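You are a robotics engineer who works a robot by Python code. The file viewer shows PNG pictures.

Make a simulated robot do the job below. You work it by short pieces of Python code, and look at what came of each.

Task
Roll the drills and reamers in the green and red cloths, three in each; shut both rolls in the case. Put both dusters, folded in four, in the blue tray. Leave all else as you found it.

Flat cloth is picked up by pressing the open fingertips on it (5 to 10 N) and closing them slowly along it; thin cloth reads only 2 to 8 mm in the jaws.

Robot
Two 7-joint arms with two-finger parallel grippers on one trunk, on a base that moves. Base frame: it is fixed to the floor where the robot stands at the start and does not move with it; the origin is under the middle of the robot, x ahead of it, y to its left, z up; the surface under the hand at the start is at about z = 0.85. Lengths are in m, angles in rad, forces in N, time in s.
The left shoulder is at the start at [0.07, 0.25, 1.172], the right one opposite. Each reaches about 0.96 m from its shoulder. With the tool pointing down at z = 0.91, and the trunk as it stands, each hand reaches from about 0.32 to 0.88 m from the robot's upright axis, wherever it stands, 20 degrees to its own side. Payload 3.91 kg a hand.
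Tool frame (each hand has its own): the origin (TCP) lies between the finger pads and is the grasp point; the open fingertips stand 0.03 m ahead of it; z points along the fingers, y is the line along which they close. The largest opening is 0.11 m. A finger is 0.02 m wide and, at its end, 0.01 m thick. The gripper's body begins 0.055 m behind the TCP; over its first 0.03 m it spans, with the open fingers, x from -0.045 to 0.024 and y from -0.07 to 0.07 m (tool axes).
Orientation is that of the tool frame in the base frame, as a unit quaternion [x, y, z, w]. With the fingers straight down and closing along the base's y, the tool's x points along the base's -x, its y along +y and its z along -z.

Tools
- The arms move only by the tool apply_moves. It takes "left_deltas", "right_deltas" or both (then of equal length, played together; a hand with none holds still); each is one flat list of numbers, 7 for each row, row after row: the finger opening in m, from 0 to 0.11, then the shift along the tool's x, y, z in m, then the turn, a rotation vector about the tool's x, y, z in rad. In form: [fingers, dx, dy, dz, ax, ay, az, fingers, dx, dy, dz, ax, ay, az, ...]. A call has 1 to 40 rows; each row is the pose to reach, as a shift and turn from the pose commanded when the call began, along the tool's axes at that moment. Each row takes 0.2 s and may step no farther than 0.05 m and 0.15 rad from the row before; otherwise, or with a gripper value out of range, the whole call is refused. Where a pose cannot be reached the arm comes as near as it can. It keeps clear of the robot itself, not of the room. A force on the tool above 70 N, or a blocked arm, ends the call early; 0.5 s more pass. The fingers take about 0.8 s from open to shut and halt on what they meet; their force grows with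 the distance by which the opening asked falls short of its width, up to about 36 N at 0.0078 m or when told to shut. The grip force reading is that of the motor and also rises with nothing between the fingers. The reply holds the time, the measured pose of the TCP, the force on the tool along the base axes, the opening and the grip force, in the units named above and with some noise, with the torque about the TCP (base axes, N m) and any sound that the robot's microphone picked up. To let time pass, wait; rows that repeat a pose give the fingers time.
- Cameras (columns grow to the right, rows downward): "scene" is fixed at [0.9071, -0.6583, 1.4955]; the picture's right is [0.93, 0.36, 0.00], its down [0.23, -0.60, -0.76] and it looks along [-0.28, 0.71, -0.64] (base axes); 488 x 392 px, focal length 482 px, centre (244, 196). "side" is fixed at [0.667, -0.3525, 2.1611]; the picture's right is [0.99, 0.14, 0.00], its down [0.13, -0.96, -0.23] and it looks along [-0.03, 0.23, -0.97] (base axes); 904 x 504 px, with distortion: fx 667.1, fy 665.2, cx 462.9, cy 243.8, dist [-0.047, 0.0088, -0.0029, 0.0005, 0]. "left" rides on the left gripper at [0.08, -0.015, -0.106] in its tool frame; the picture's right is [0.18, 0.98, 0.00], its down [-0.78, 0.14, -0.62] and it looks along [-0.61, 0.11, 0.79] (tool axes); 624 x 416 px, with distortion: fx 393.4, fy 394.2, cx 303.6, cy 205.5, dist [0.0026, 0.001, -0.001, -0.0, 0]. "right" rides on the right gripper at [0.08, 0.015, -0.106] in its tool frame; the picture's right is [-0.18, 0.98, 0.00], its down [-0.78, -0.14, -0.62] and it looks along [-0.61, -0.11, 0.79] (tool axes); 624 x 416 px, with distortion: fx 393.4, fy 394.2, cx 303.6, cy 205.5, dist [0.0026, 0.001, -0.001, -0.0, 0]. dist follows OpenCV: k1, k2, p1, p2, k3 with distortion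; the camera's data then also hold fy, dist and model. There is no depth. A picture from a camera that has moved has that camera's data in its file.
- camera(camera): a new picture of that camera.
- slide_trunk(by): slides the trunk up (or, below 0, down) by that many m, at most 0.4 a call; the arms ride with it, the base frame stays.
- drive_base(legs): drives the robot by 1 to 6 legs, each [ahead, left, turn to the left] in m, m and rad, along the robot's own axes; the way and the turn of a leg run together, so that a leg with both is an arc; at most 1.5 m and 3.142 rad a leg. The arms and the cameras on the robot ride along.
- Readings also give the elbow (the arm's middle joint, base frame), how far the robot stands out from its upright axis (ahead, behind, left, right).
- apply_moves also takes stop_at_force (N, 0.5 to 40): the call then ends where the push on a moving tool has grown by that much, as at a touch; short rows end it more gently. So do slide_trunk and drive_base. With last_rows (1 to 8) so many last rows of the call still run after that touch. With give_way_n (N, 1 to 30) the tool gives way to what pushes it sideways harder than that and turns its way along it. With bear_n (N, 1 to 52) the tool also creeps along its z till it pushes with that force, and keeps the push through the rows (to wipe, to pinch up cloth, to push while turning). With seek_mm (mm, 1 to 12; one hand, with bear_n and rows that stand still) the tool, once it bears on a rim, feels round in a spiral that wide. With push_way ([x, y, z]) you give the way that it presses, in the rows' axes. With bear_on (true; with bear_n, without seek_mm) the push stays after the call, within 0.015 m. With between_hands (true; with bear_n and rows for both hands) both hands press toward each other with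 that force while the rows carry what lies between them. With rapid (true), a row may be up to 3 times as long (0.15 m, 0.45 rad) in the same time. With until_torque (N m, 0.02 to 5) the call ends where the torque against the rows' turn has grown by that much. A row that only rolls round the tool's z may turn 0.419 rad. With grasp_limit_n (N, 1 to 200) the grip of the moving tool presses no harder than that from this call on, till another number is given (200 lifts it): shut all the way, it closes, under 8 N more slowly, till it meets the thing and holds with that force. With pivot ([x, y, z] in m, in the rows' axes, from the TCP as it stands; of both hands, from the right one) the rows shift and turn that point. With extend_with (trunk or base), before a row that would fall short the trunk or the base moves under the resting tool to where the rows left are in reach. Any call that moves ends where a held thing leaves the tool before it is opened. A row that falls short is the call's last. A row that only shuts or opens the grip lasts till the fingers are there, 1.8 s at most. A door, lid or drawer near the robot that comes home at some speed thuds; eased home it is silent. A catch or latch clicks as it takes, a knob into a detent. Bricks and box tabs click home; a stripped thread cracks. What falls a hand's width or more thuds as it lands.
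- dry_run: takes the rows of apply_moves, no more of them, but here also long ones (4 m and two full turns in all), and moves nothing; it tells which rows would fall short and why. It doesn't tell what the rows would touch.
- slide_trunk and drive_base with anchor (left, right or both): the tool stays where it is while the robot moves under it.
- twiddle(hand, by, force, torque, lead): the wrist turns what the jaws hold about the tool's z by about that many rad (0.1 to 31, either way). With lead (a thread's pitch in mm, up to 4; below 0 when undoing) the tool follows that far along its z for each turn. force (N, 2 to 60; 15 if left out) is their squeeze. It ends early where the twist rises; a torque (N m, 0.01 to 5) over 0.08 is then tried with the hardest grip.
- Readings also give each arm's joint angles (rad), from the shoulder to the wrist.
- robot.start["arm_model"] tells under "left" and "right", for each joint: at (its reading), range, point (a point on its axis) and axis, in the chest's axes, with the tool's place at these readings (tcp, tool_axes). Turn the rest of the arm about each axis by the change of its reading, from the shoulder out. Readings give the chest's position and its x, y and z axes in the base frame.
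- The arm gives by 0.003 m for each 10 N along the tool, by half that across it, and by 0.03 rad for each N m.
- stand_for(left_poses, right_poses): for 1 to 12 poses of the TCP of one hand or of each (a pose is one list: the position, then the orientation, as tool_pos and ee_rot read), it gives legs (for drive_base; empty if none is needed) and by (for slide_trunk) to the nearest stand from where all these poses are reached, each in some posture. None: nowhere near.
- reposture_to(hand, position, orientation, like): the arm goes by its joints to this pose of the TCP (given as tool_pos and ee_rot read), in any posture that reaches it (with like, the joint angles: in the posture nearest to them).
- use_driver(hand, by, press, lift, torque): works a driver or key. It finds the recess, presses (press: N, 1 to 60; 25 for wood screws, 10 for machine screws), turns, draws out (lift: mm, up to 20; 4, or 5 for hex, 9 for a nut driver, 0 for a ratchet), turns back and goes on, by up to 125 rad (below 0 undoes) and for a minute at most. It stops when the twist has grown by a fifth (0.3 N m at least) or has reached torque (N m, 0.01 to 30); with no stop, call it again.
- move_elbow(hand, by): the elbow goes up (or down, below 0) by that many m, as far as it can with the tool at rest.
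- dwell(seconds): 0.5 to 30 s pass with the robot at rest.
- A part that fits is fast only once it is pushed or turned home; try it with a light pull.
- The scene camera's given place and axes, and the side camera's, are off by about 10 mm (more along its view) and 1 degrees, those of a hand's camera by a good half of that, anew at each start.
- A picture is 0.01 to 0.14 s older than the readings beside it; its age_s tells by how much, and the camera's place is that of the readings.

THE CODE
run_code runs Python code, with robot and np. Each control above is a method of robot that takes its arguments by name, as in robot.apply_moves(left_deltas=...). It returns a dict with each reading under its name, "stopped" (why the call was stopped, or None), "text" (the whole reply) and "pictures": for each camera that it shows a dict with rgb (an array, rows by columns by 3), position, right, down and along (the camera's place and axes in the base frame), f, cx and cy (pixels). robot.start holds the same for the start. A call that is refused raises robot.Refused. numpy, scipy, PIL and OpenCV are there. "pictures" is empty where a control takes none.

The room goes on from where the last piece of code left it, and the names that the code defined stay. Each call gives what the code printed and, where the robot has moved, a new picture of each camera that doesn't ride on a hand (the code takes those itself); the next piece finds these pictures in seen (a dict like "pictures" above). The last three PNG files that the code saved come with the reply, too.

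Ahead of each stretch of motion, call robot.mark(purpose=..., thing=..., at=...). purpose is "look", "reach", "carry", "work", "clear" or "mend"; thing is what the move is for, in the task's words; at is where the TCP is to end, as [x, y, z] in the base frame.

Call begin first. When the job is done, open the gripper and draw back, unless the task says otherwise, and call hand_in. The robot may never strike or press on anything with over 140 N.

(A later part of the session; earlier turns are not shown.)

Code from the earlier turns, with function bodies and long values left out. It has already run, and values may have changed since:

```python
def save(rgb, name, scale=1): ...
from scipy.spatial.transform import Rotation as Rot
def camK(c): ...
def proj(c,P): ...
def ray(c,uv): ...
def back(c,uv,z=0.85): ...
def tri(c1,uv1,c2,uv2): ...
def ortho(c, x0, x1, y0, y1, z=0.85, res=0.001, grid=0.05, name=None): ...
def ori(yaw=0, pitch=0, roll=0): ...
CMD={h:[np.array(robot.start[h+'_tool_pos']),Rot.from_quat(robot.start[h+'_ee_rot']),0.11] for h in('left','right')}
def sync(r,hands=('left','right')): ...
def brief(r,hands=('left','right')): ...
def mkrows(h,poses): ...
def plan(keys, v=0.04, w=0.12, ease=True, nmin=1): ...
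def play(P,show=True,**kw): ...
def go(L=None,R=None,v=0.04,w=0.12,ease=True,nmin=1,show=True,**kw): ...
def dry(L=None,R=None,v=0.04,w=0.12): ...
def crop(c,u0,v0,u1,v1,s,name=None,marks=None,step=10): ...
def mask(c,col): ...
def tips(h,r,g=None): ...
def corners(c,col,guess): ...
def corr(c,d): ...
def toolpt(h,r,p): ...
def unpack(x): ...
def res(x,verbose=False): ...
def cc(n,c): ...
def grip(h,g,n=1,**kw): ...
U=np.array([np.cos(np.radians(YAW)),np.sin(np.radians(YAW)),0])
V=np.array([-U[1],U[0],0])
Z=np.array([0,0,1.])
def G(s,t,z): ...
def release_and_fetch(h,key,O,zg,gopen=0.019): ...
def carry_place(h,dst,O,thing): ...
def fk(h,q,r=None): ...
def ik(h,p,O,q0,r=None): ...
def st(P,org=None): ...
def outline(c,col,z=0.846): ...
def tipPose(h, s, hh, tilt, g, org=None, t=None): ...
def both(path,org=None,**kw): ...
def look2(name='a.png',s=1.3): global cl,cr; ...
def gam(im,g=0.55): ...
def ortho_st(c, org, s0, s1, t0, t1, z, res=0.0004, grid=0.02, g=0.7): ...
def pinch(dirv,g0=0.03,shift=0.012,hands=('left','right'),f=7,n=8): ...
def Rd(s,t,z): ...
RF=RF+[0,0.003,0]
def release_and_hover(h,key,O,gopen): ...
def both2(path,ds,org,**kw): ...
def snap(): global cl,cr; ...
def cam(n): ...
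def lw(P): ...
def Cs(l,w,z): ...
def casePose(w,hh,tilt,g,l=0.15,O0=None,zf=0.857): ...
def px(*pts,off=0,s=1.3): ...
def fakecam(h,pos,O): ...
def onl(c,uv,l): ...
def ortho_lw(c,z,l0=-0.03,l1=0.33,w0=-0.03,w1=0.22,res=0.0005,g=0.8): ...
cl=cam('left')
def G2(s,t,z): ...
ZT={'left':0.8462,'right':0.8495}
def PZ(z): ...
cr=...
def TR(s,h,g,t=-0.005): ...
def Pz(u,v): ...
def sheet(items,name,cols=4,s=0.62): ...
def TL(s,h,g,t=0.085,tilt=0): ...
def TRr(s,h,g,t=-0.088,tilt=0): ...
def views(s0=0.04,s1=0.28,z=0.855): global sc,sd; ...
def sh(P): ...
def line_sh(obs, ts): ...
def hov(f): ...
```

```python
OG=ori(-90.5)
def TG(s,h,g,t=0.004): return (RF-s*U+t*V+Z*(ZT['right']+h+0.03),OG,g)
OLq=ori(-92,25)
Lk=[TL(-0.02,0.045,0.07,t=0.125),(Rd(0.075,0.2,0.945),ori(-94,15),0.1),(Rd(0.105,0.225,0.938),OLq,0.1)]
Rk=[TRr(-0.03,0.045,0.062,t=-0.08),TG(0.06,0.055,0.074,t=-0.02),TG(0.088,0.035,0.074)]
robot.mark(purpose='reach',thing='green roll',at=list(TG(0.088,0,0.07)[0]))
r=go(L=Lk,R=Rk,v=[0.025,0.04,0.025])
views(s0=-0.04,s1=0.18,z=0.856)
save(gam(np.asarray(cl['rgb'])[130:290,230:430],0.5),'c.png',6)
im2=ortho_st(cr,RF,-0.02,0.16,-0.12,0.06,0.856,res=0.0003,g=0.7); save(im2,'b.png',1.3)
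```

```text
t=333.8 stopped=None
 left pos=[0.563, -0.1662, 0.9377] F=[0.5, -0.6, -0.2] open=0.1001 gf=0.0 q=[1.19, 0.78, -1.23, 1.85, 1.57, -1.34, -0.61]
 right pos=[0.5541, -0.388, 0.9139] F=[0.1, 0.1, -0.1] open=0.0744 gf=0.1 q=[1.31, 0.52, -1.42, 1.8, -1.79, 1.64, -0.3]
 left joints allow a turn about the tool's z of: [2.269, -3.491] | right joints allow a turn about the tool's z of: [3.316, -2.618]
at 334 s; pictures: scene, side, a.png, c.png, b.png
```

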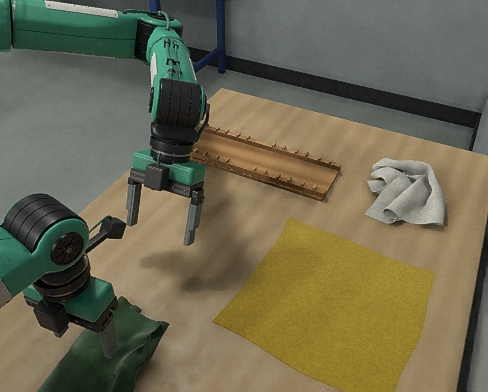

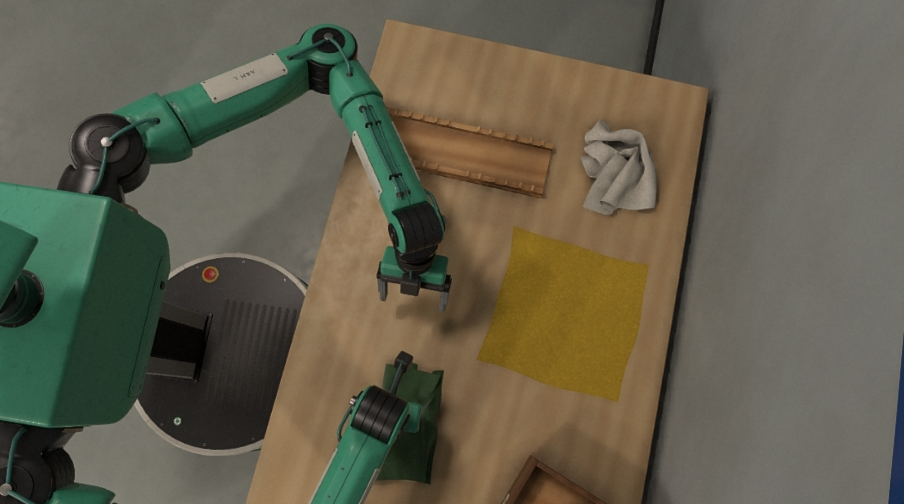

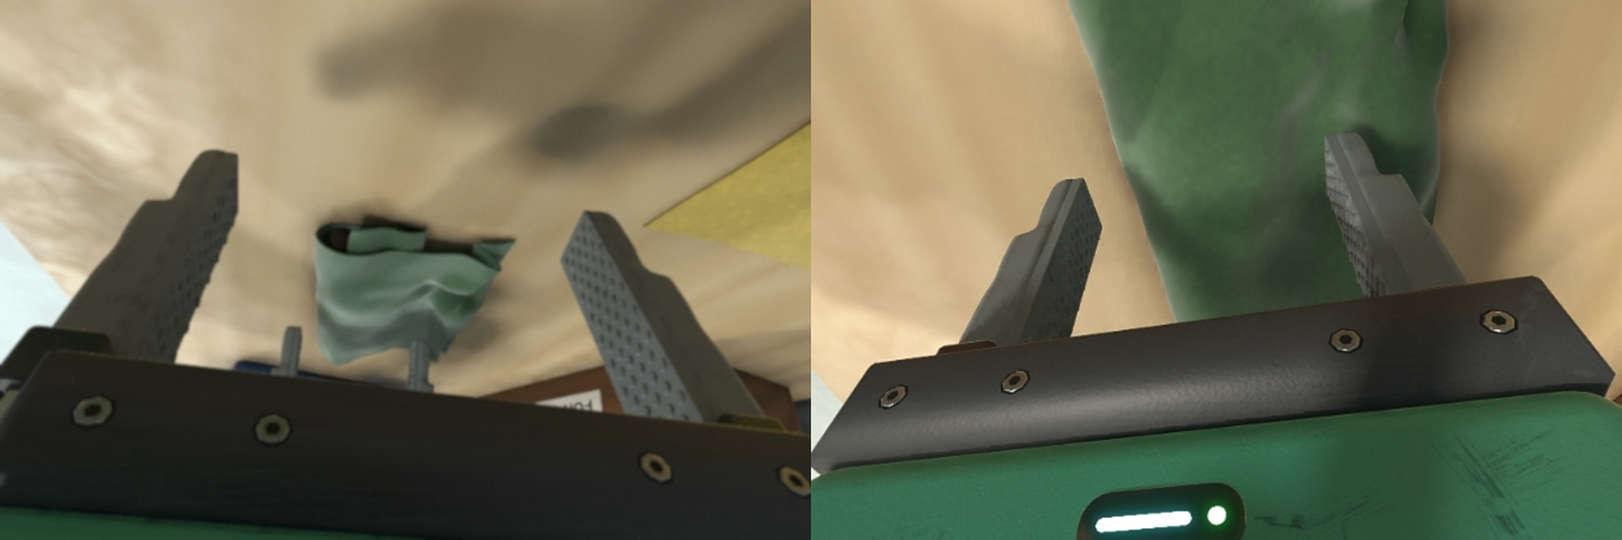

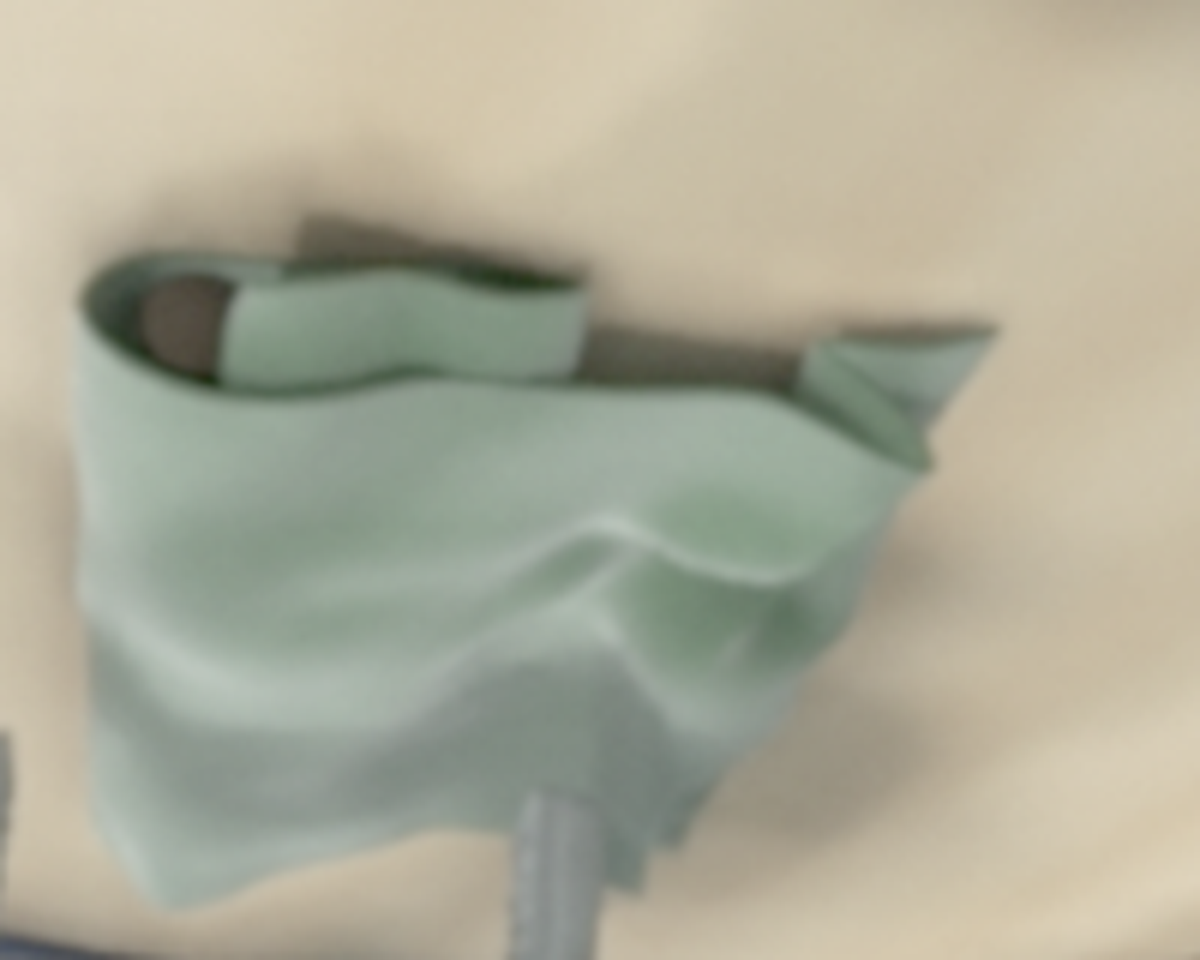

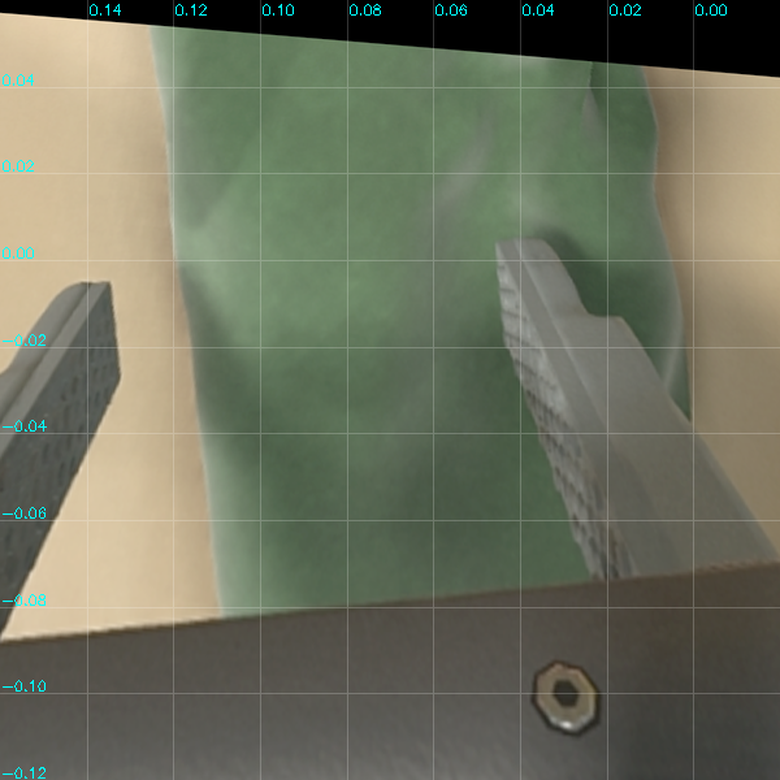

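```python
r=go(R=[TG(0.088,0.015,0.074),TG(0.088,0.002,0.074)],v=[0.012,0.007],show=False)
r=play({'right':[tuple(CMD['right'])]*3},bear_n=4)
p,O,_=CMD['right']
ims=[]
def snap():
    global cl,cr
    cl=cam('left'); cr=cam('right'); ims.append(np.vstack([gam(np.asarray(cl['rgb'])[130:330,200:460],0.55),gam(np.asarray(cr['rgb'])[20:220,180:440],0.7)]))
snap()
r=play({'right':[(p,O,g) for g in (0.066,0.058,0.051,0.045,0.040,0.035)]}); snap()
r=play({'right':[(p,O,g) for g in (0.028,0.02,0.01,0.0,0.0)]}); snap()
save(np.hstack(ims),'a.png',2.2)
```

```text
t=335.9 stopped=None
 right pos=[0.5541, -0.3877, 0.8787] F=[0.0, 0.0, 1.8] open=0.0744 gf=0.0 q=[1.27, 0.51, -1.45, 1.78, -1.84, 1.59, -0.31]
 right joints allow a turn about the tool's z of: [3.491, -2.618]
t=342.9 stopped=None
 right pos=[0.5542, -0.3875, 0.8784] F=[0.0, -0.4, 5.3] open=0.0451 gf=35.3 q=[1.27, 0.51, -1.45, 1.78, -1.85, 1.59, -0.32]
 right joints allow a turn about the tool's z of: [3.491, -2.618]
t=344.7 stopped=None
 right pos=[0.5542, -0.3875, 0.8784] F=[0.3, -0.3, 4.8] open=0.0449 gf=34.5 q=[1.27, 0.51, -1.45, 1.78, -1.85, 1.59, -0.32]
 right joints allow a turn about the tool's z of: [3.491, -2.618]
at 345 s; pictures: scene, side, a.png
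```

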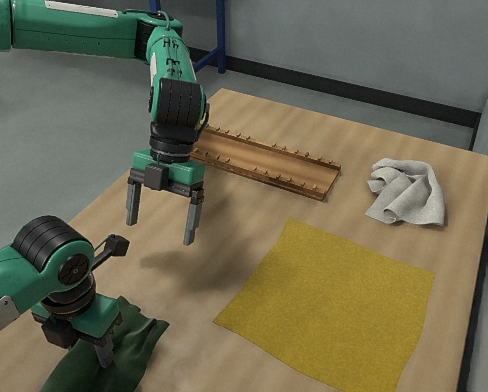

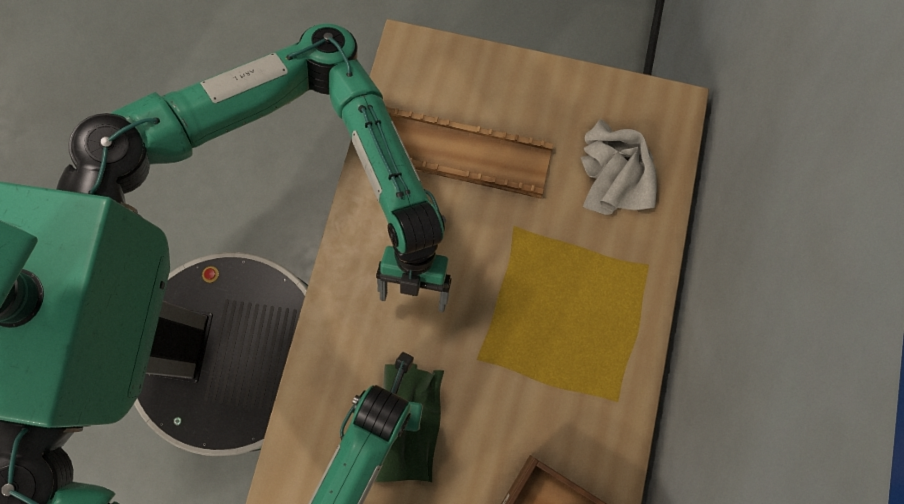

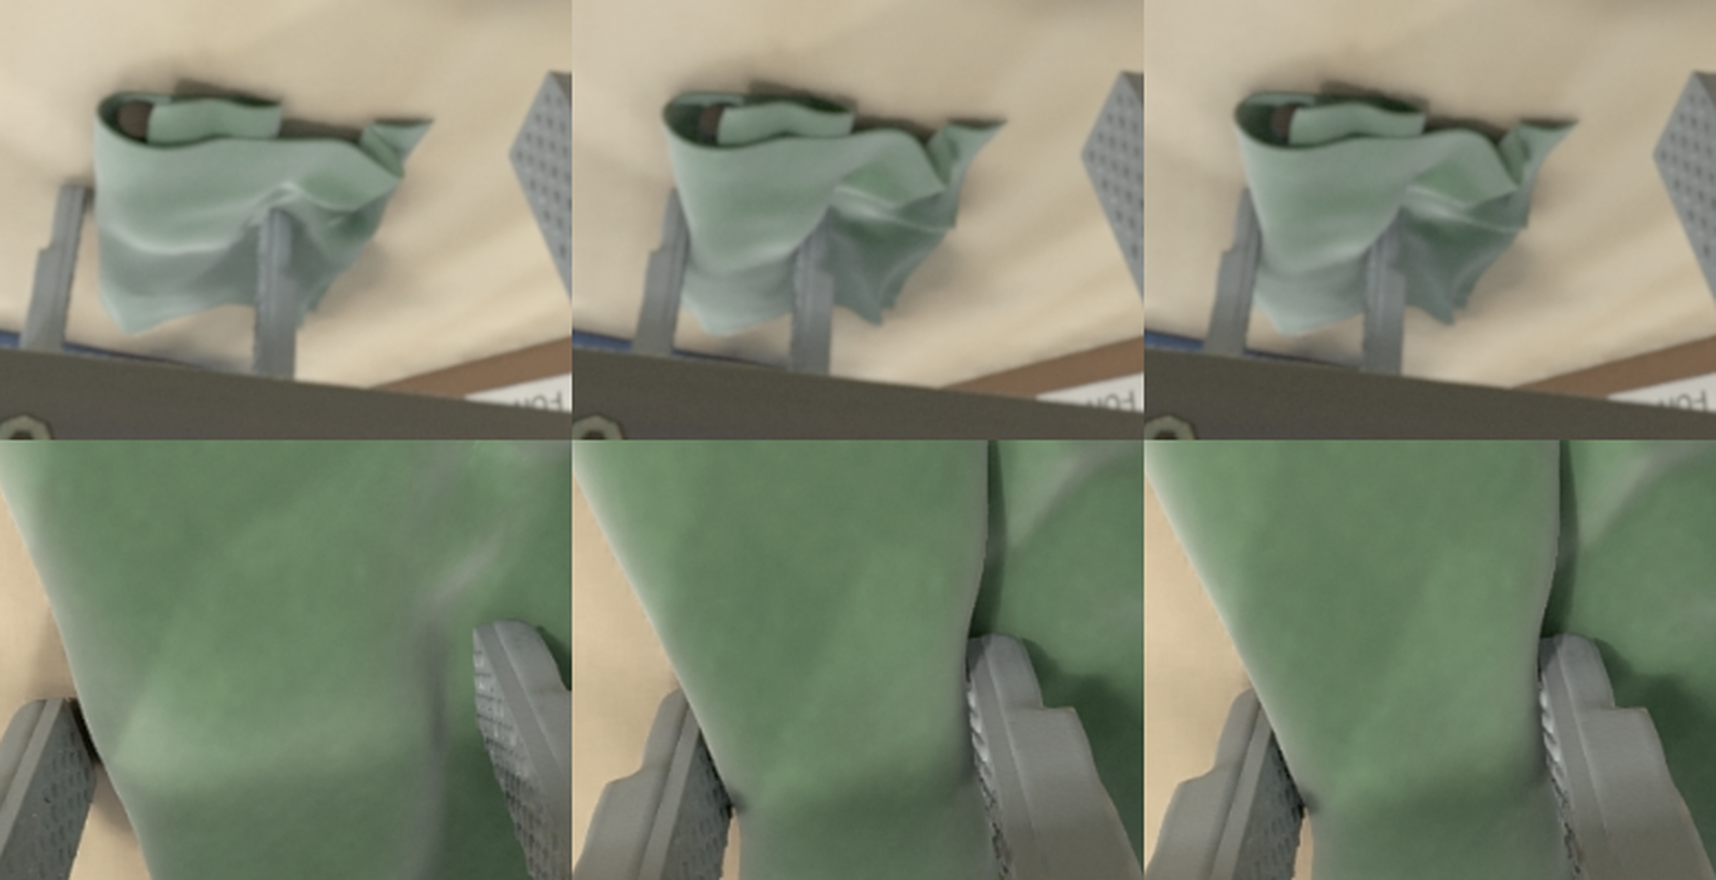

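```python
robot.mark(purpose='reach',thing='green roll',at=list(p))
ims=[]
r=play({'right':[(p+Z*0.002,O,0.05),(p+Z*0.0058,O,0.05),(p+Z*0.0058,O,0.0),(p+Z*0.0058,O,0.0)]}); snap()
r=play({'right':[(p+Z*dz,O,0.0) for dz in (0.0045,0.003,0.0015,0.0,-0.0005)]}); snap()
save(np.hstack(ims),'a.png',2.2)
```

```text
t=346.7 stopped=None
 right pos=[0.5549, -0.3879, 0.8837] F=[-0.1, -0.1, 0.3] open=0.0447 gf=35.9 q=[1.27, 0.51, -1.44, 1.78, -1.83, 1.6, -0.32]
 right joints allow a turn about the tool's z of: [3.491, -2.618]
t=347.8 stopped=None
 right pos=[0.5548, -0.3877, 0.8826] F=[-2.0, -1.9, 13.5] open=0.0449 gf=35.7 q=[1.27, 0.51, -1.45, 1.77, -1.83, 1.6, -0.32]
 right joints allow a turn about the tool's z of: [3.491, -2.618]
at 348 s; pictures: scene, side, a.png
```

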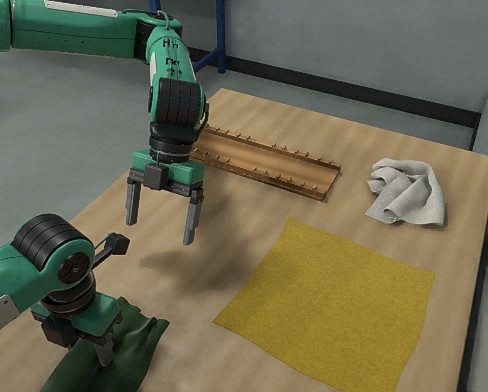

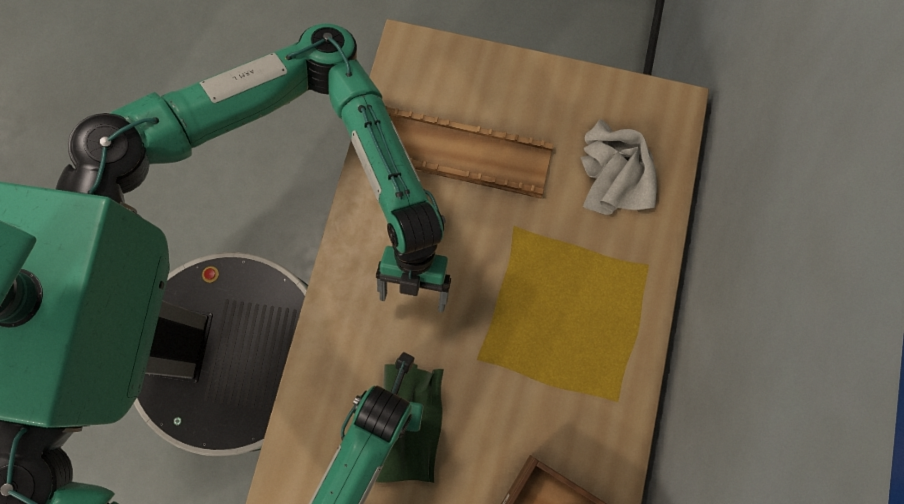

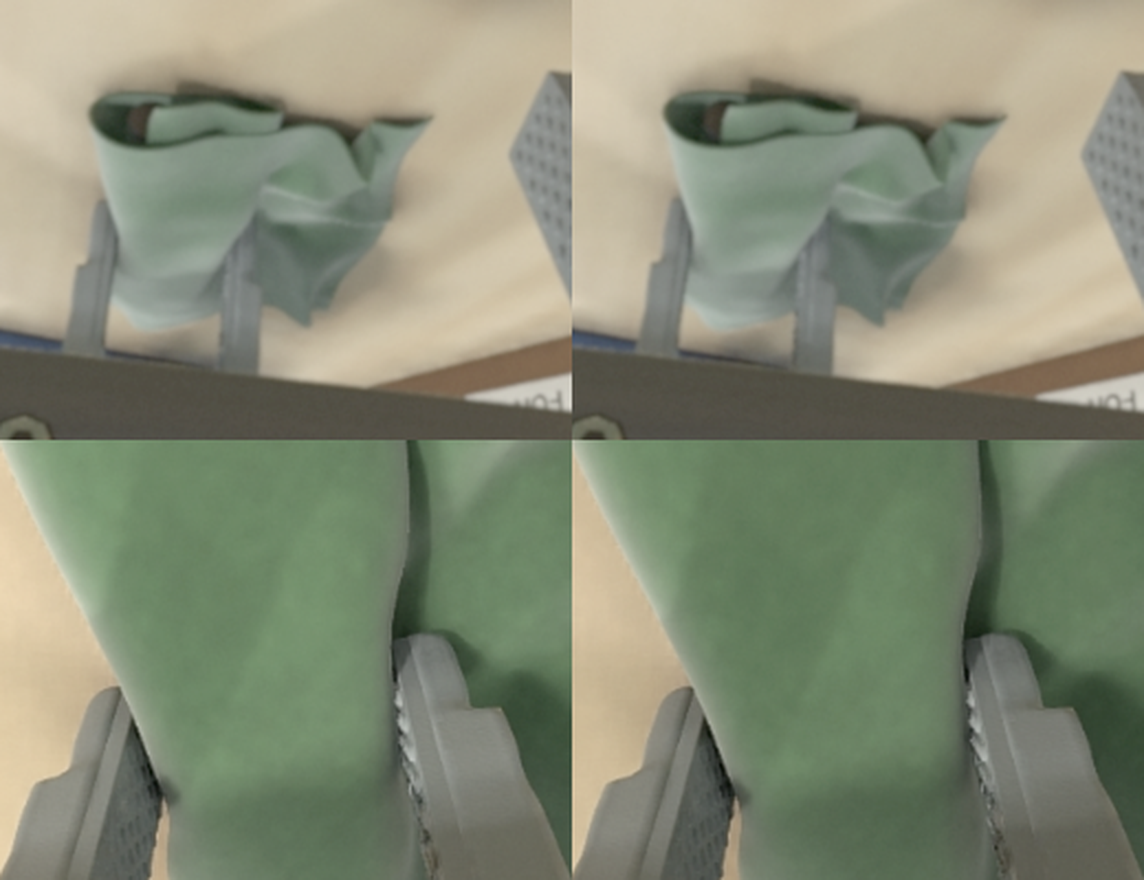

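```python
robot.mark(purpose='carry',thing='green roll',at=list(p+Z*0.04))
ims=[]
r=play({'right':[(p,O,0.049),(p,O,0.0),(p,O,0.0)]})
r=play({'right':[(p+Z*0.002*i,O,0.0) for i in range(1,5)]}); snap()
r=play({'right':[(p+Z*(0.008+0.0015*i),O,0.0) for i in range(1,4)]}); snap()
save(np.hstack(ims),'a.png',2.6)
```

```text
t=350.4 stopped=None
 right pos=[0.5548, -0.3877, 0.8789] F=[0.1, -0.2, 3.1] open=0.0449 gf=36.4 q=[1.27, 0.51, -1.45, 1.77, -1.84, 1.6, -0.32]
 right joints allow a turn about the tool's z of: [3.491, -2.618]
t=351.7 stopped=None
 right pos=[0.5544, -0.3876, 0.8858] F=[-0.6, 0.1, 2.0] open=0.0438 gf=31.6 q=[1.28, 0.51, -1.44, 1.78, -1.83, 1.61, -0.32]
 right joints allow a turn about the tool's z of: [3.491, -2.618]
t=354.1 stopped=None
 right pos=[0.554, -0.3877, 0.8903] F=[-1.0, -0.5, 2.4] open=0.0194 gf=35.8 q=[1.28, 0.51, -1.44, 1.78, -1.83, 1.61, -0.31]
 right joints allow a turn about the tool's z of: [3.491, -2.618]
at 354 s; pictures: scene, side, a.png
```

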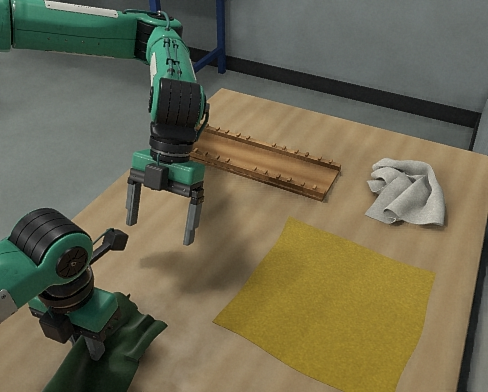

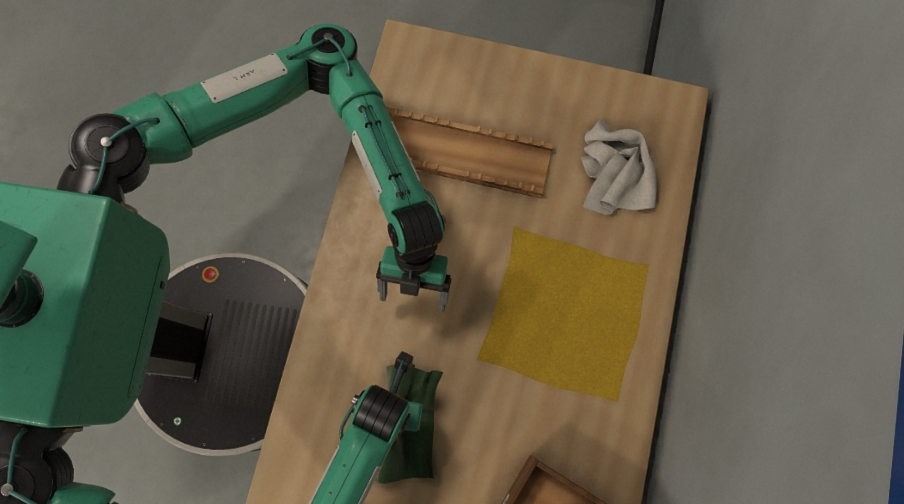

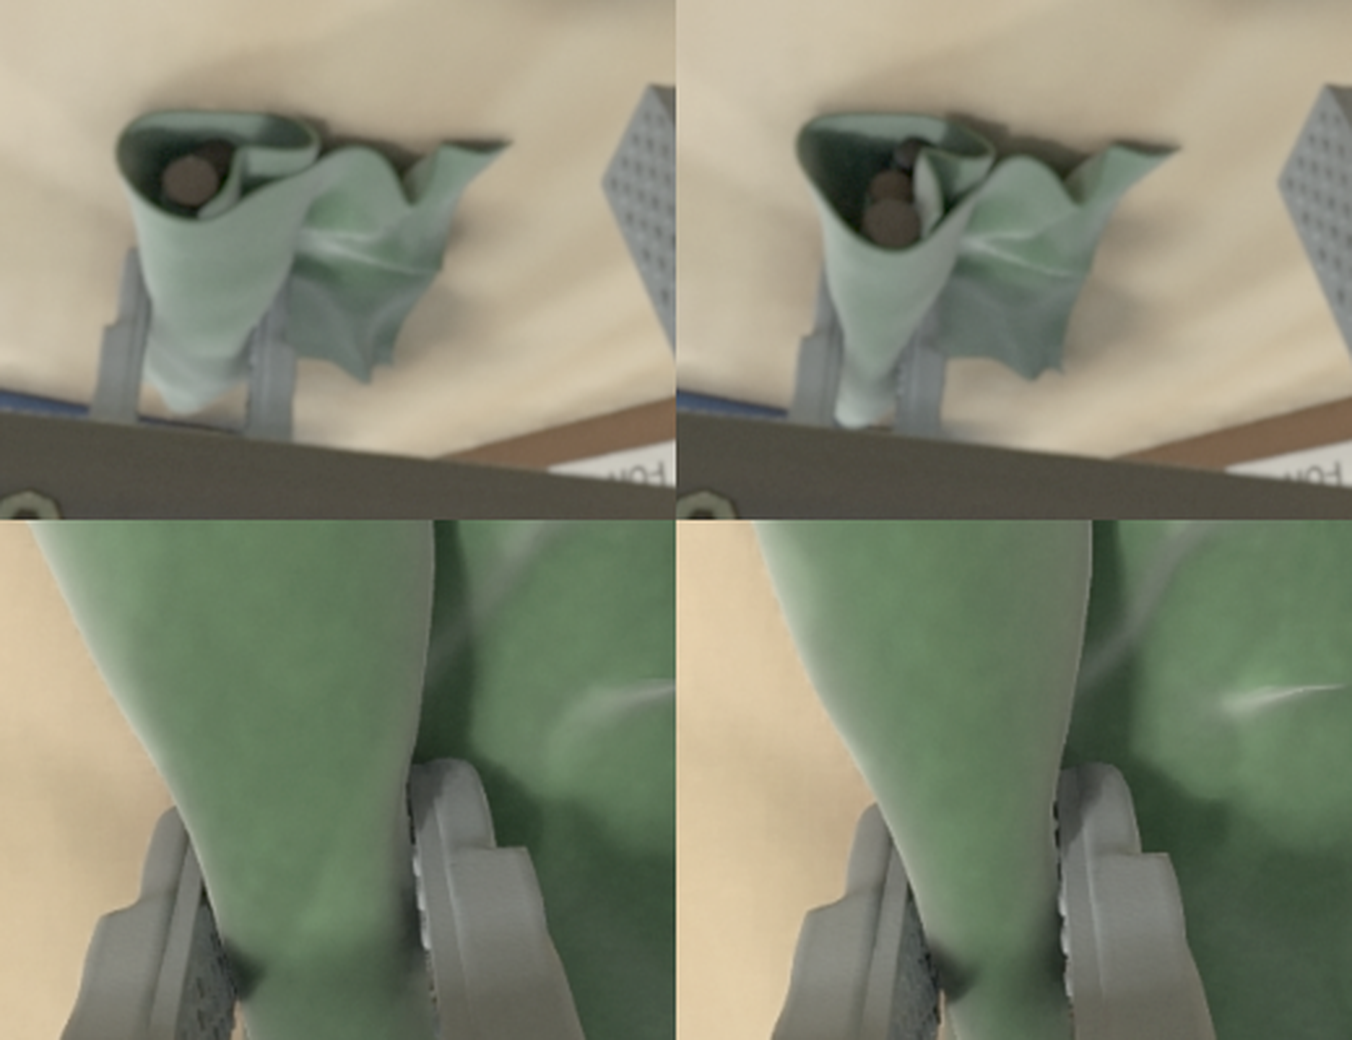

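```python
ims=[]
r=play({'right':[(p+Z*(0.0125+0.002*i),O,0.0) for i in range(1,6)]+[(p+Z*(0.0225+0.004*i),O,0.0) for i in range(1,4)]}); snap()
r=go(R=[(p+Z*0.095+U*0.02,O,0.0)],v=0.012); snap()
save(np.hstack(ims),'a.png',2.6)
look2('b.png')
sc=cc('scene',robot.camera(camera='scene')['pictures']['scene'])
save(gam(np.asarray(sc['rgb'])[230:392,0:200],0.5),'c.png',5)
```

```text
t=356.0 stopped=None
 right pos=[0.5549, -0.3877, 0.9113] F=[0.0, -0.2, -4.6] open=0.0191 gf=36.5 q=[1.31, 0.52, -1.42, 1.8, -1.8, 1.64, -0.31]
 right joints allow a turn about the tool's z of: [3.491, -2.618]
t=357.8 stopped=None
 right pos=[0.5746, -0.3895, 0.9721] F=[0.3, -0.1, -4.8] open=0.0191 gf=36.7 q=[1.4, 0.5, -1.37, 1.75, -1.71, 1.72, -0.34]
 right joints allow a turn about the tool's z of: [3.316, -2.618]
at 359 s; pictures: scene, side, a.png, b.png, c.png
```

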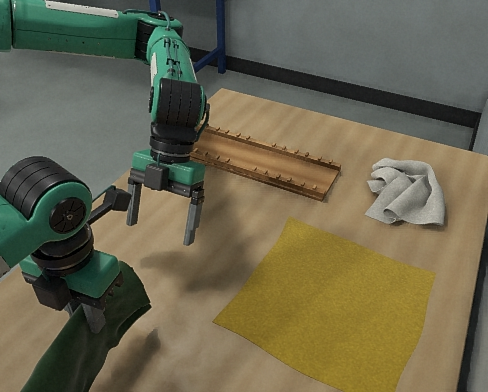

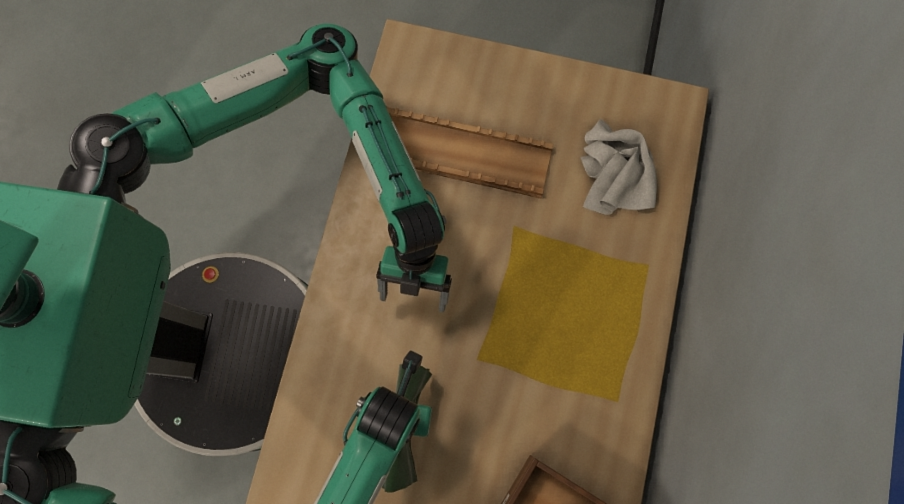

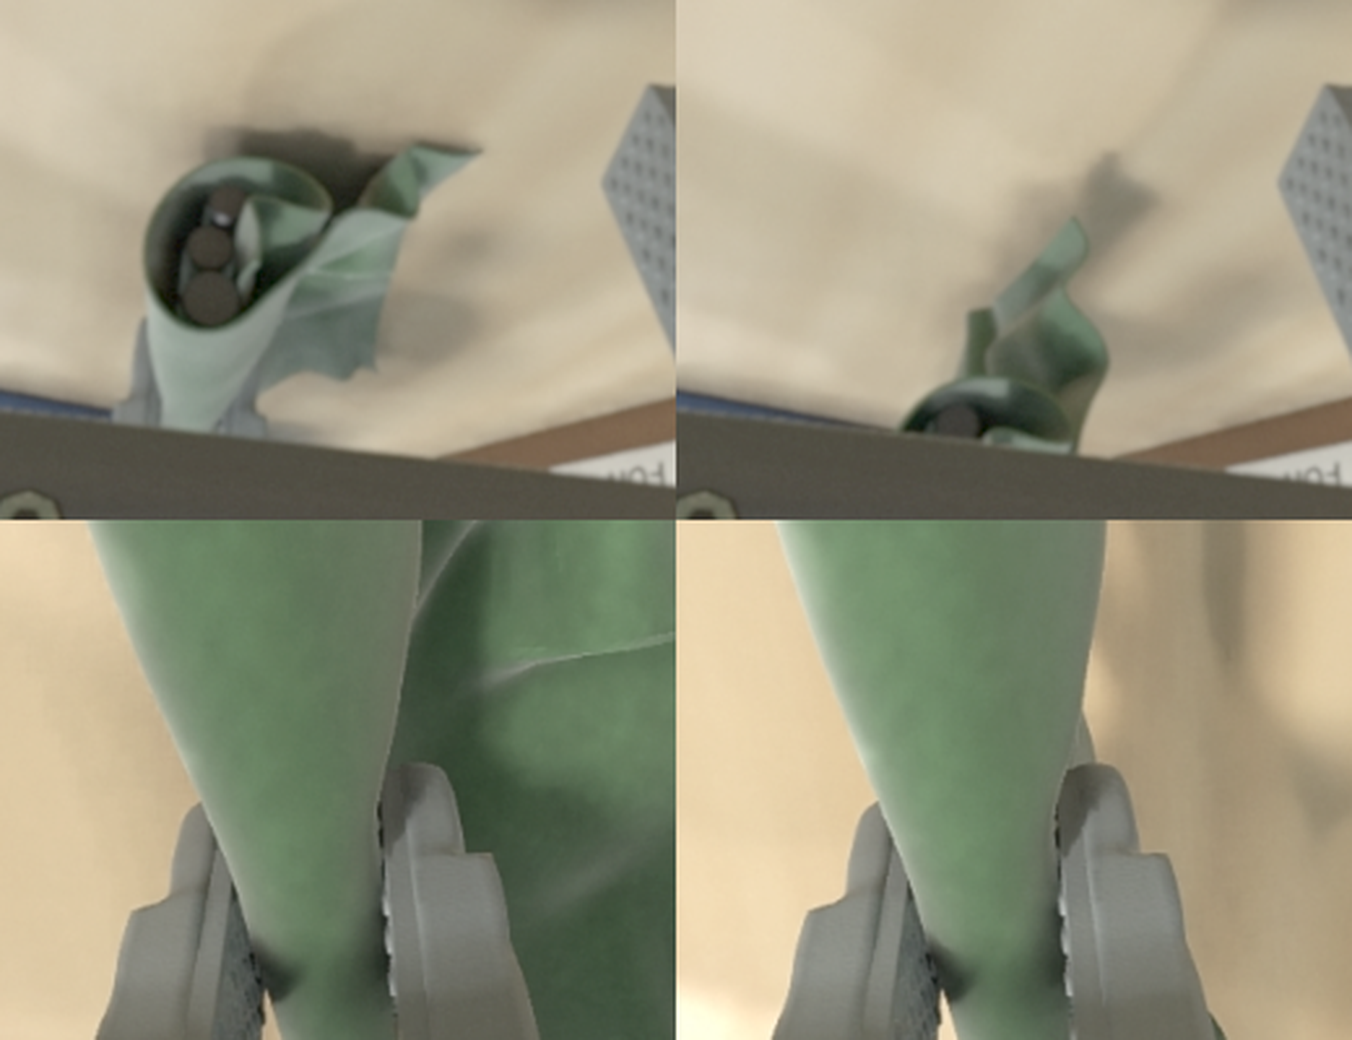

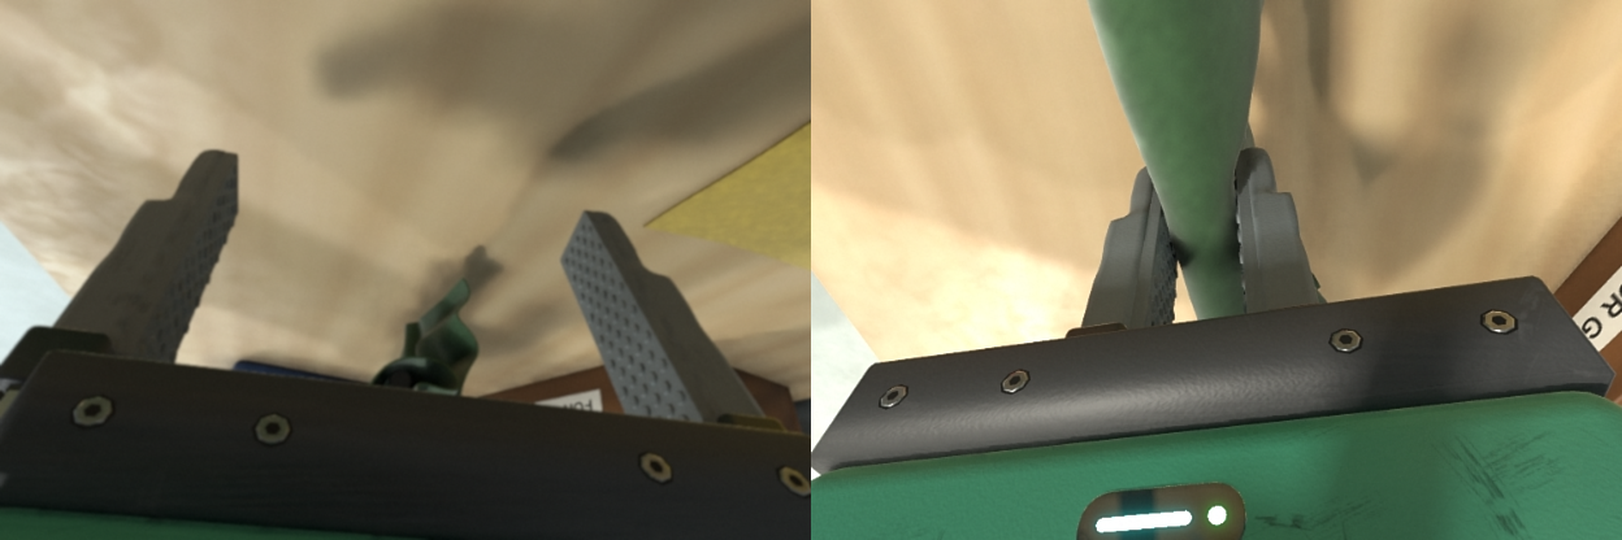

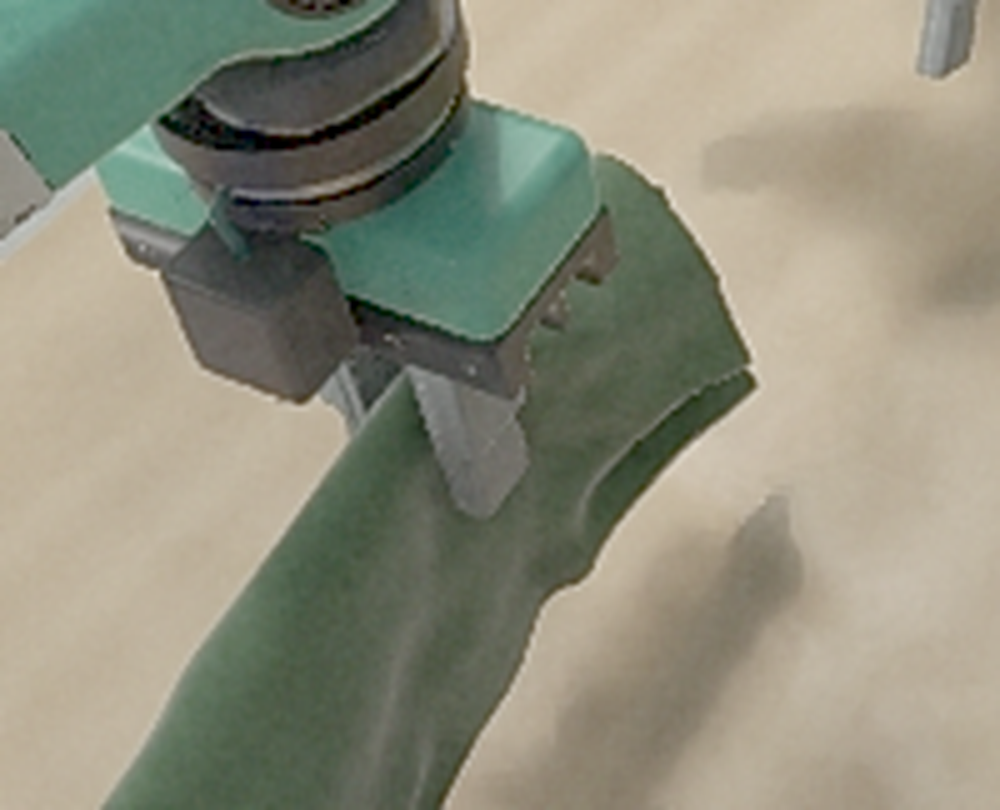

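```python
def CP(w,h,tilt,g): return casePose(w,h,tilt,g,l=0.137)
path=[CP(-0.06,0.125,0,0),CP(0.02,0.112,1,0),CP(0.036,0.086,2,0),CP(0.039,0.072,2,0),CP(0.064,0.05,4,0),CP(0.088,0.03,5,0)]
dry(R=path)
robot.mark(purpose='carry',thing='green roll',at=list(CP(0.09,0.017,5,0)[0]))
r=go(R=path,v=[0.028,0.022,0.014,0.008,0.01,0.009])
cr=cam('right'); save(gam(cr['rgb'],0.75),'a.png',2)
```

```text
12 rows: every row is in reach
t=365.3 stopped=None
 right pos=[0.8435, -0.5879, 0.9151] F=[-0.1, 0.2, -5.2] open=0.0191 gf=35.6 q=[1.44, 0.26, -1.39, 0.49, -1.82, 1.46, -0.92]
 right joints allow a turn about the tool's z of: [3.84, -1.92]
at 365 s; pictures: scene, side, a.png
```

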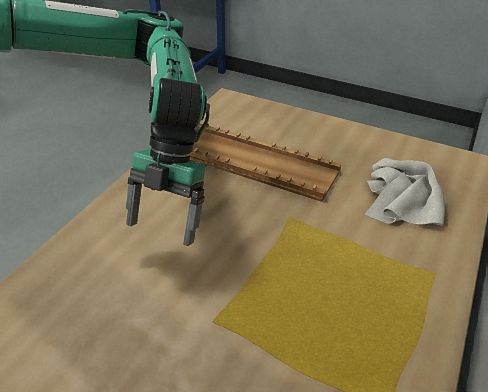

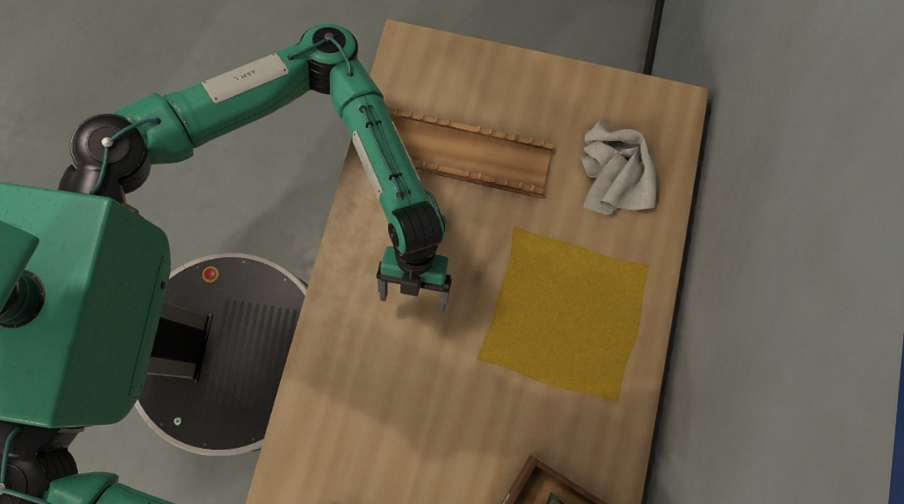

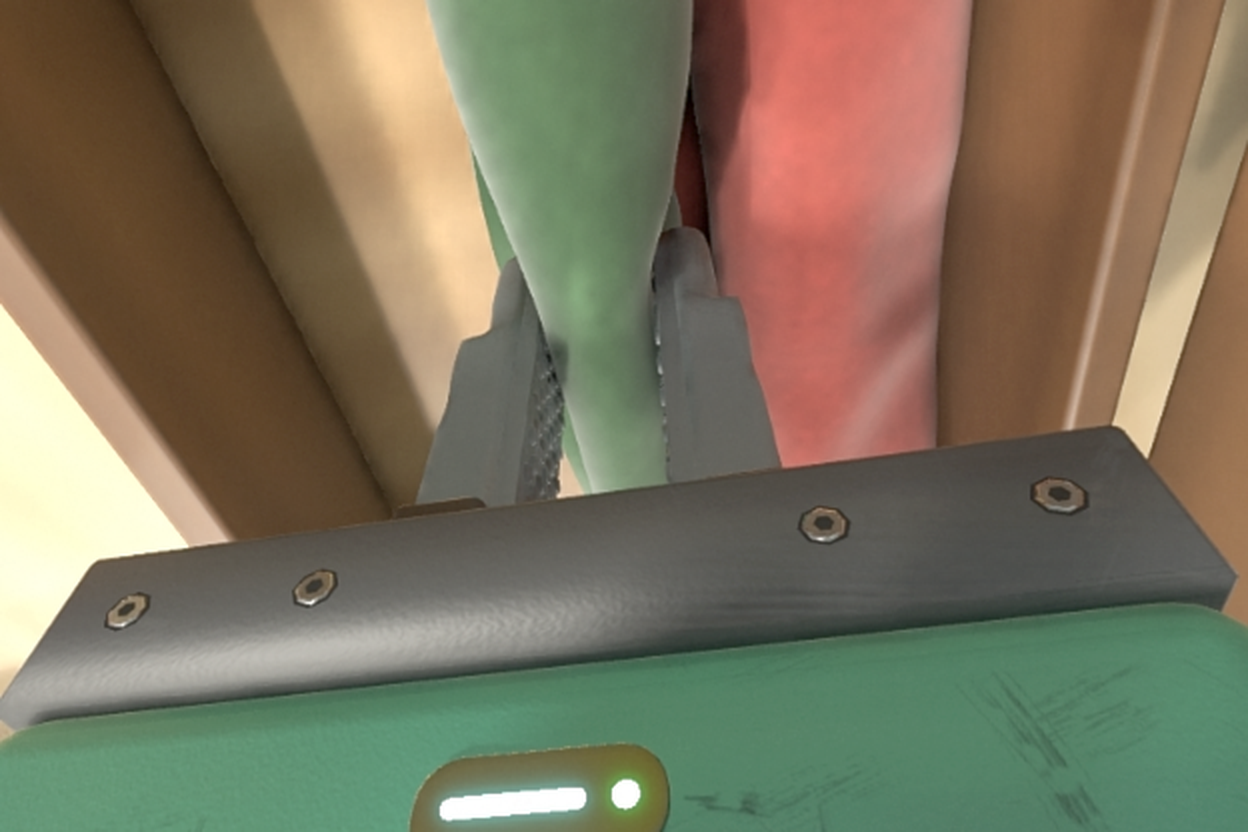

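```python
r=go(R=[CP(0.091,0.02,7,0),CP(0.091,0.006,8,0)],v=0.004,ease=False,stop_at_force=3.5)
P=np.array(r['right_tool_pos'])+Rot.from_quat(r['right_ee_rot']).apply([0,0,0.03])
print(lw(P),P[2]-0.857)
cr=cam('right'); save(gam(cr['rgb'],0.75),'a.png',2)
```

```text
t=367.0 stopped=stopped in row 6 (right hand): the force on the tool changed by as much as was asked; the commanded pose now lies on the row's line, as far along as the tool got
 right pos=[0.8449, -0.5888, 0.9033] F=[-0.1, 0.0, -2.3] open=0.0191 gf=35.9 q=[1.43, 0.28, -1.4, 0.53, -1.83, 1.42, -0.9]
 right joints allow a turn about the tool's z of: [3.84, -2.094] | stopped in row 6 (right hand): the force on the tool changed by as much as was asked; the commanded pose now lies on the row's line, as far along as the tool got
[[0.1362 0.0917]] 0.01652636048958711
at 367 s; pictures: scene, side, a.png
```

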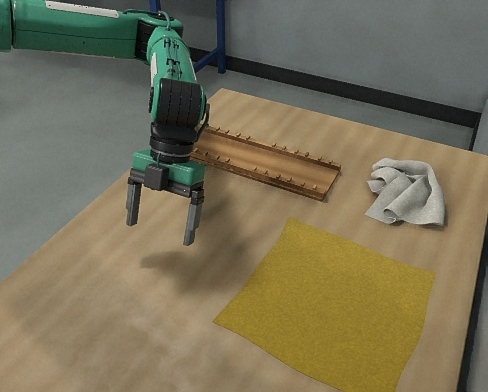

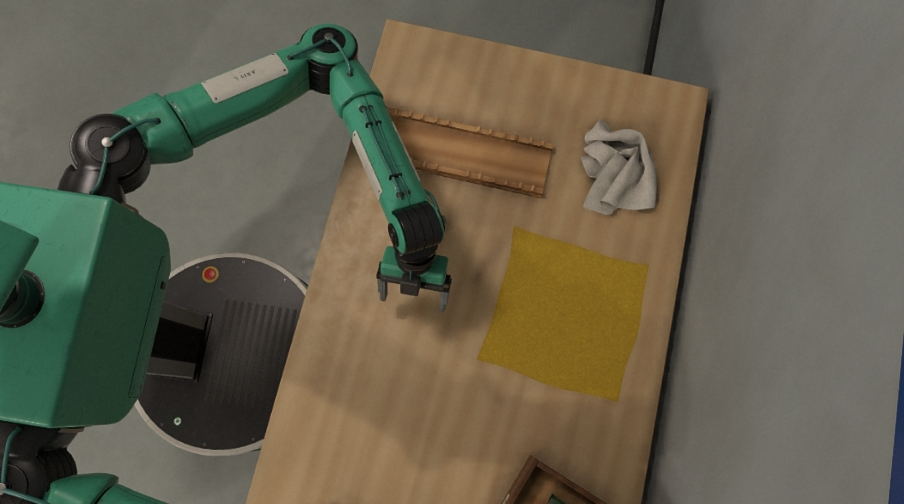

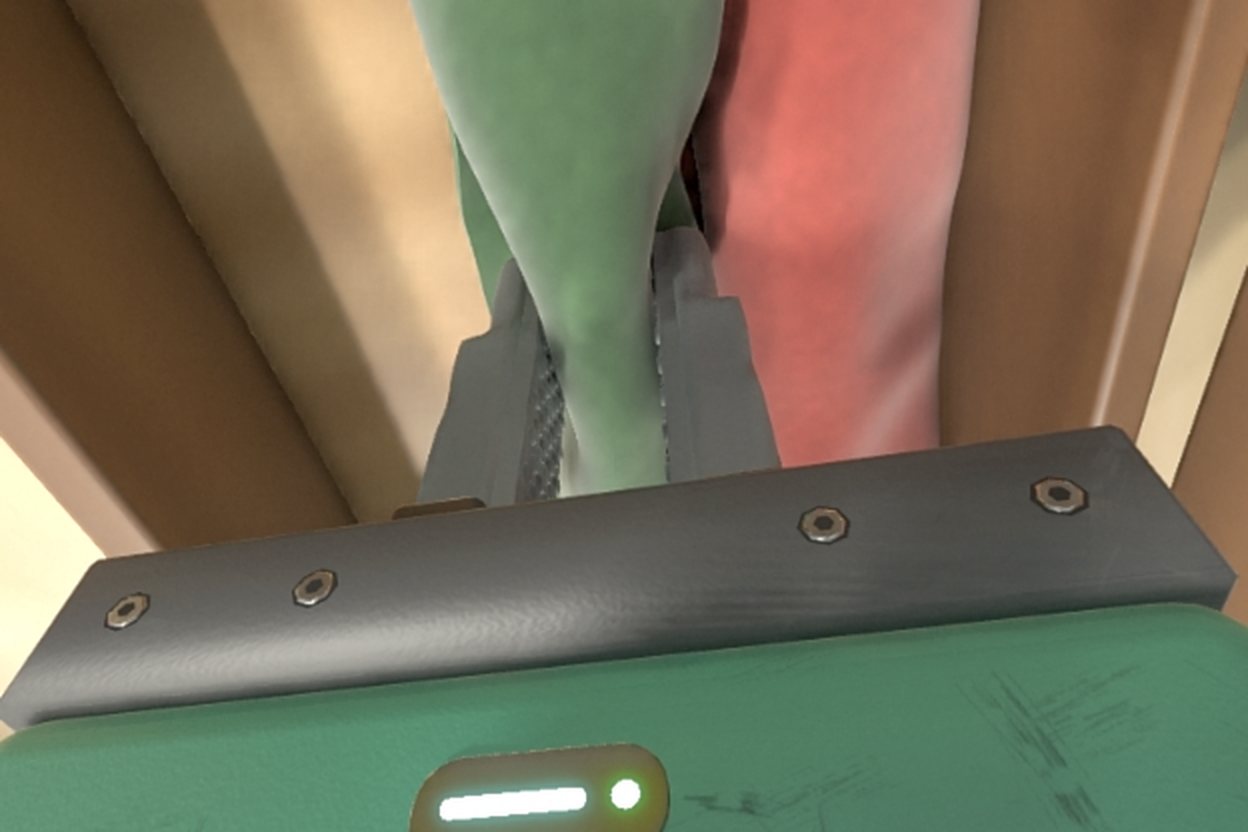

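```python
robot.mark(purpose='clear',thing='green roll',at=list(CP(0.06,0.10,0,0.045)[0]))
ims=[]
def snapr():
    global cr
    cr=cam('right'); ims.append(gam(np.asarray(cr['rgb'])[0:260,130:460],0.75))
rows=[CP(0.088,0.016,9,0.0),CP(0.085,0.015,10,0.0),CP(0.084,0.015,10,0.018)]
for i in range(1,10):
    g=0.018+0.0036*i
    rows.append(CP(0.084-0.0018*i,0.015-0.0004*i,10-0.7*i,g))
r=play({'right':rows}); snapr()
r=go(R=[CP(0.066,0.026,2,0.052),CP(0.056,0.031,0,0.044),CP(0.056,0.06,0,0.044)],v=0.008); snapr()
r=go(R=[CP(0.05,0.125,0,0.06)],v=0.025); snapr()
save(np.hstack(ims),'a.png',1.7); save(gam(cr['rgb'],0.75),'b.png',2)
```

```text
t=369.6 stopped=None
 right pos=[0.8244, -0.58, 0.9] F=[0.6, -0.9, 3.3] open=0.0502 gf=0.3 q=[1.41, 0.34, -1.4, 0.66, -1.81, 1.46, -0.83]
 right joints allow a turn about the tool's z of: [3.84, -2.094]
t=372.0 stopped=None
 right pos=[0.8149, -0.5763, 0.9465] F=[0.2, 0.1, 0.4] open=0.0440 gf=0.0 q=[1.46, 0.35, -1.37, 0.67, -1.76, 1.58, -0.83]
 right joints allow a turn about the tool's z of: [3.84, -2.094]
t=373.8 stopped=None
 right pos=[0.8091, -0.5739, 1.0109] F=[-0.1, 0.1, 0.5] open=0.0601 gf=0.1 q=[1.54, 0.37, -1.36, 0.72, -1.74, 1.68, -0.8]
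 right joints allow a turn about the tool's z of: [3.84, -2.094]
at 374 s; pictures: scene, side, a.png, b.png
```

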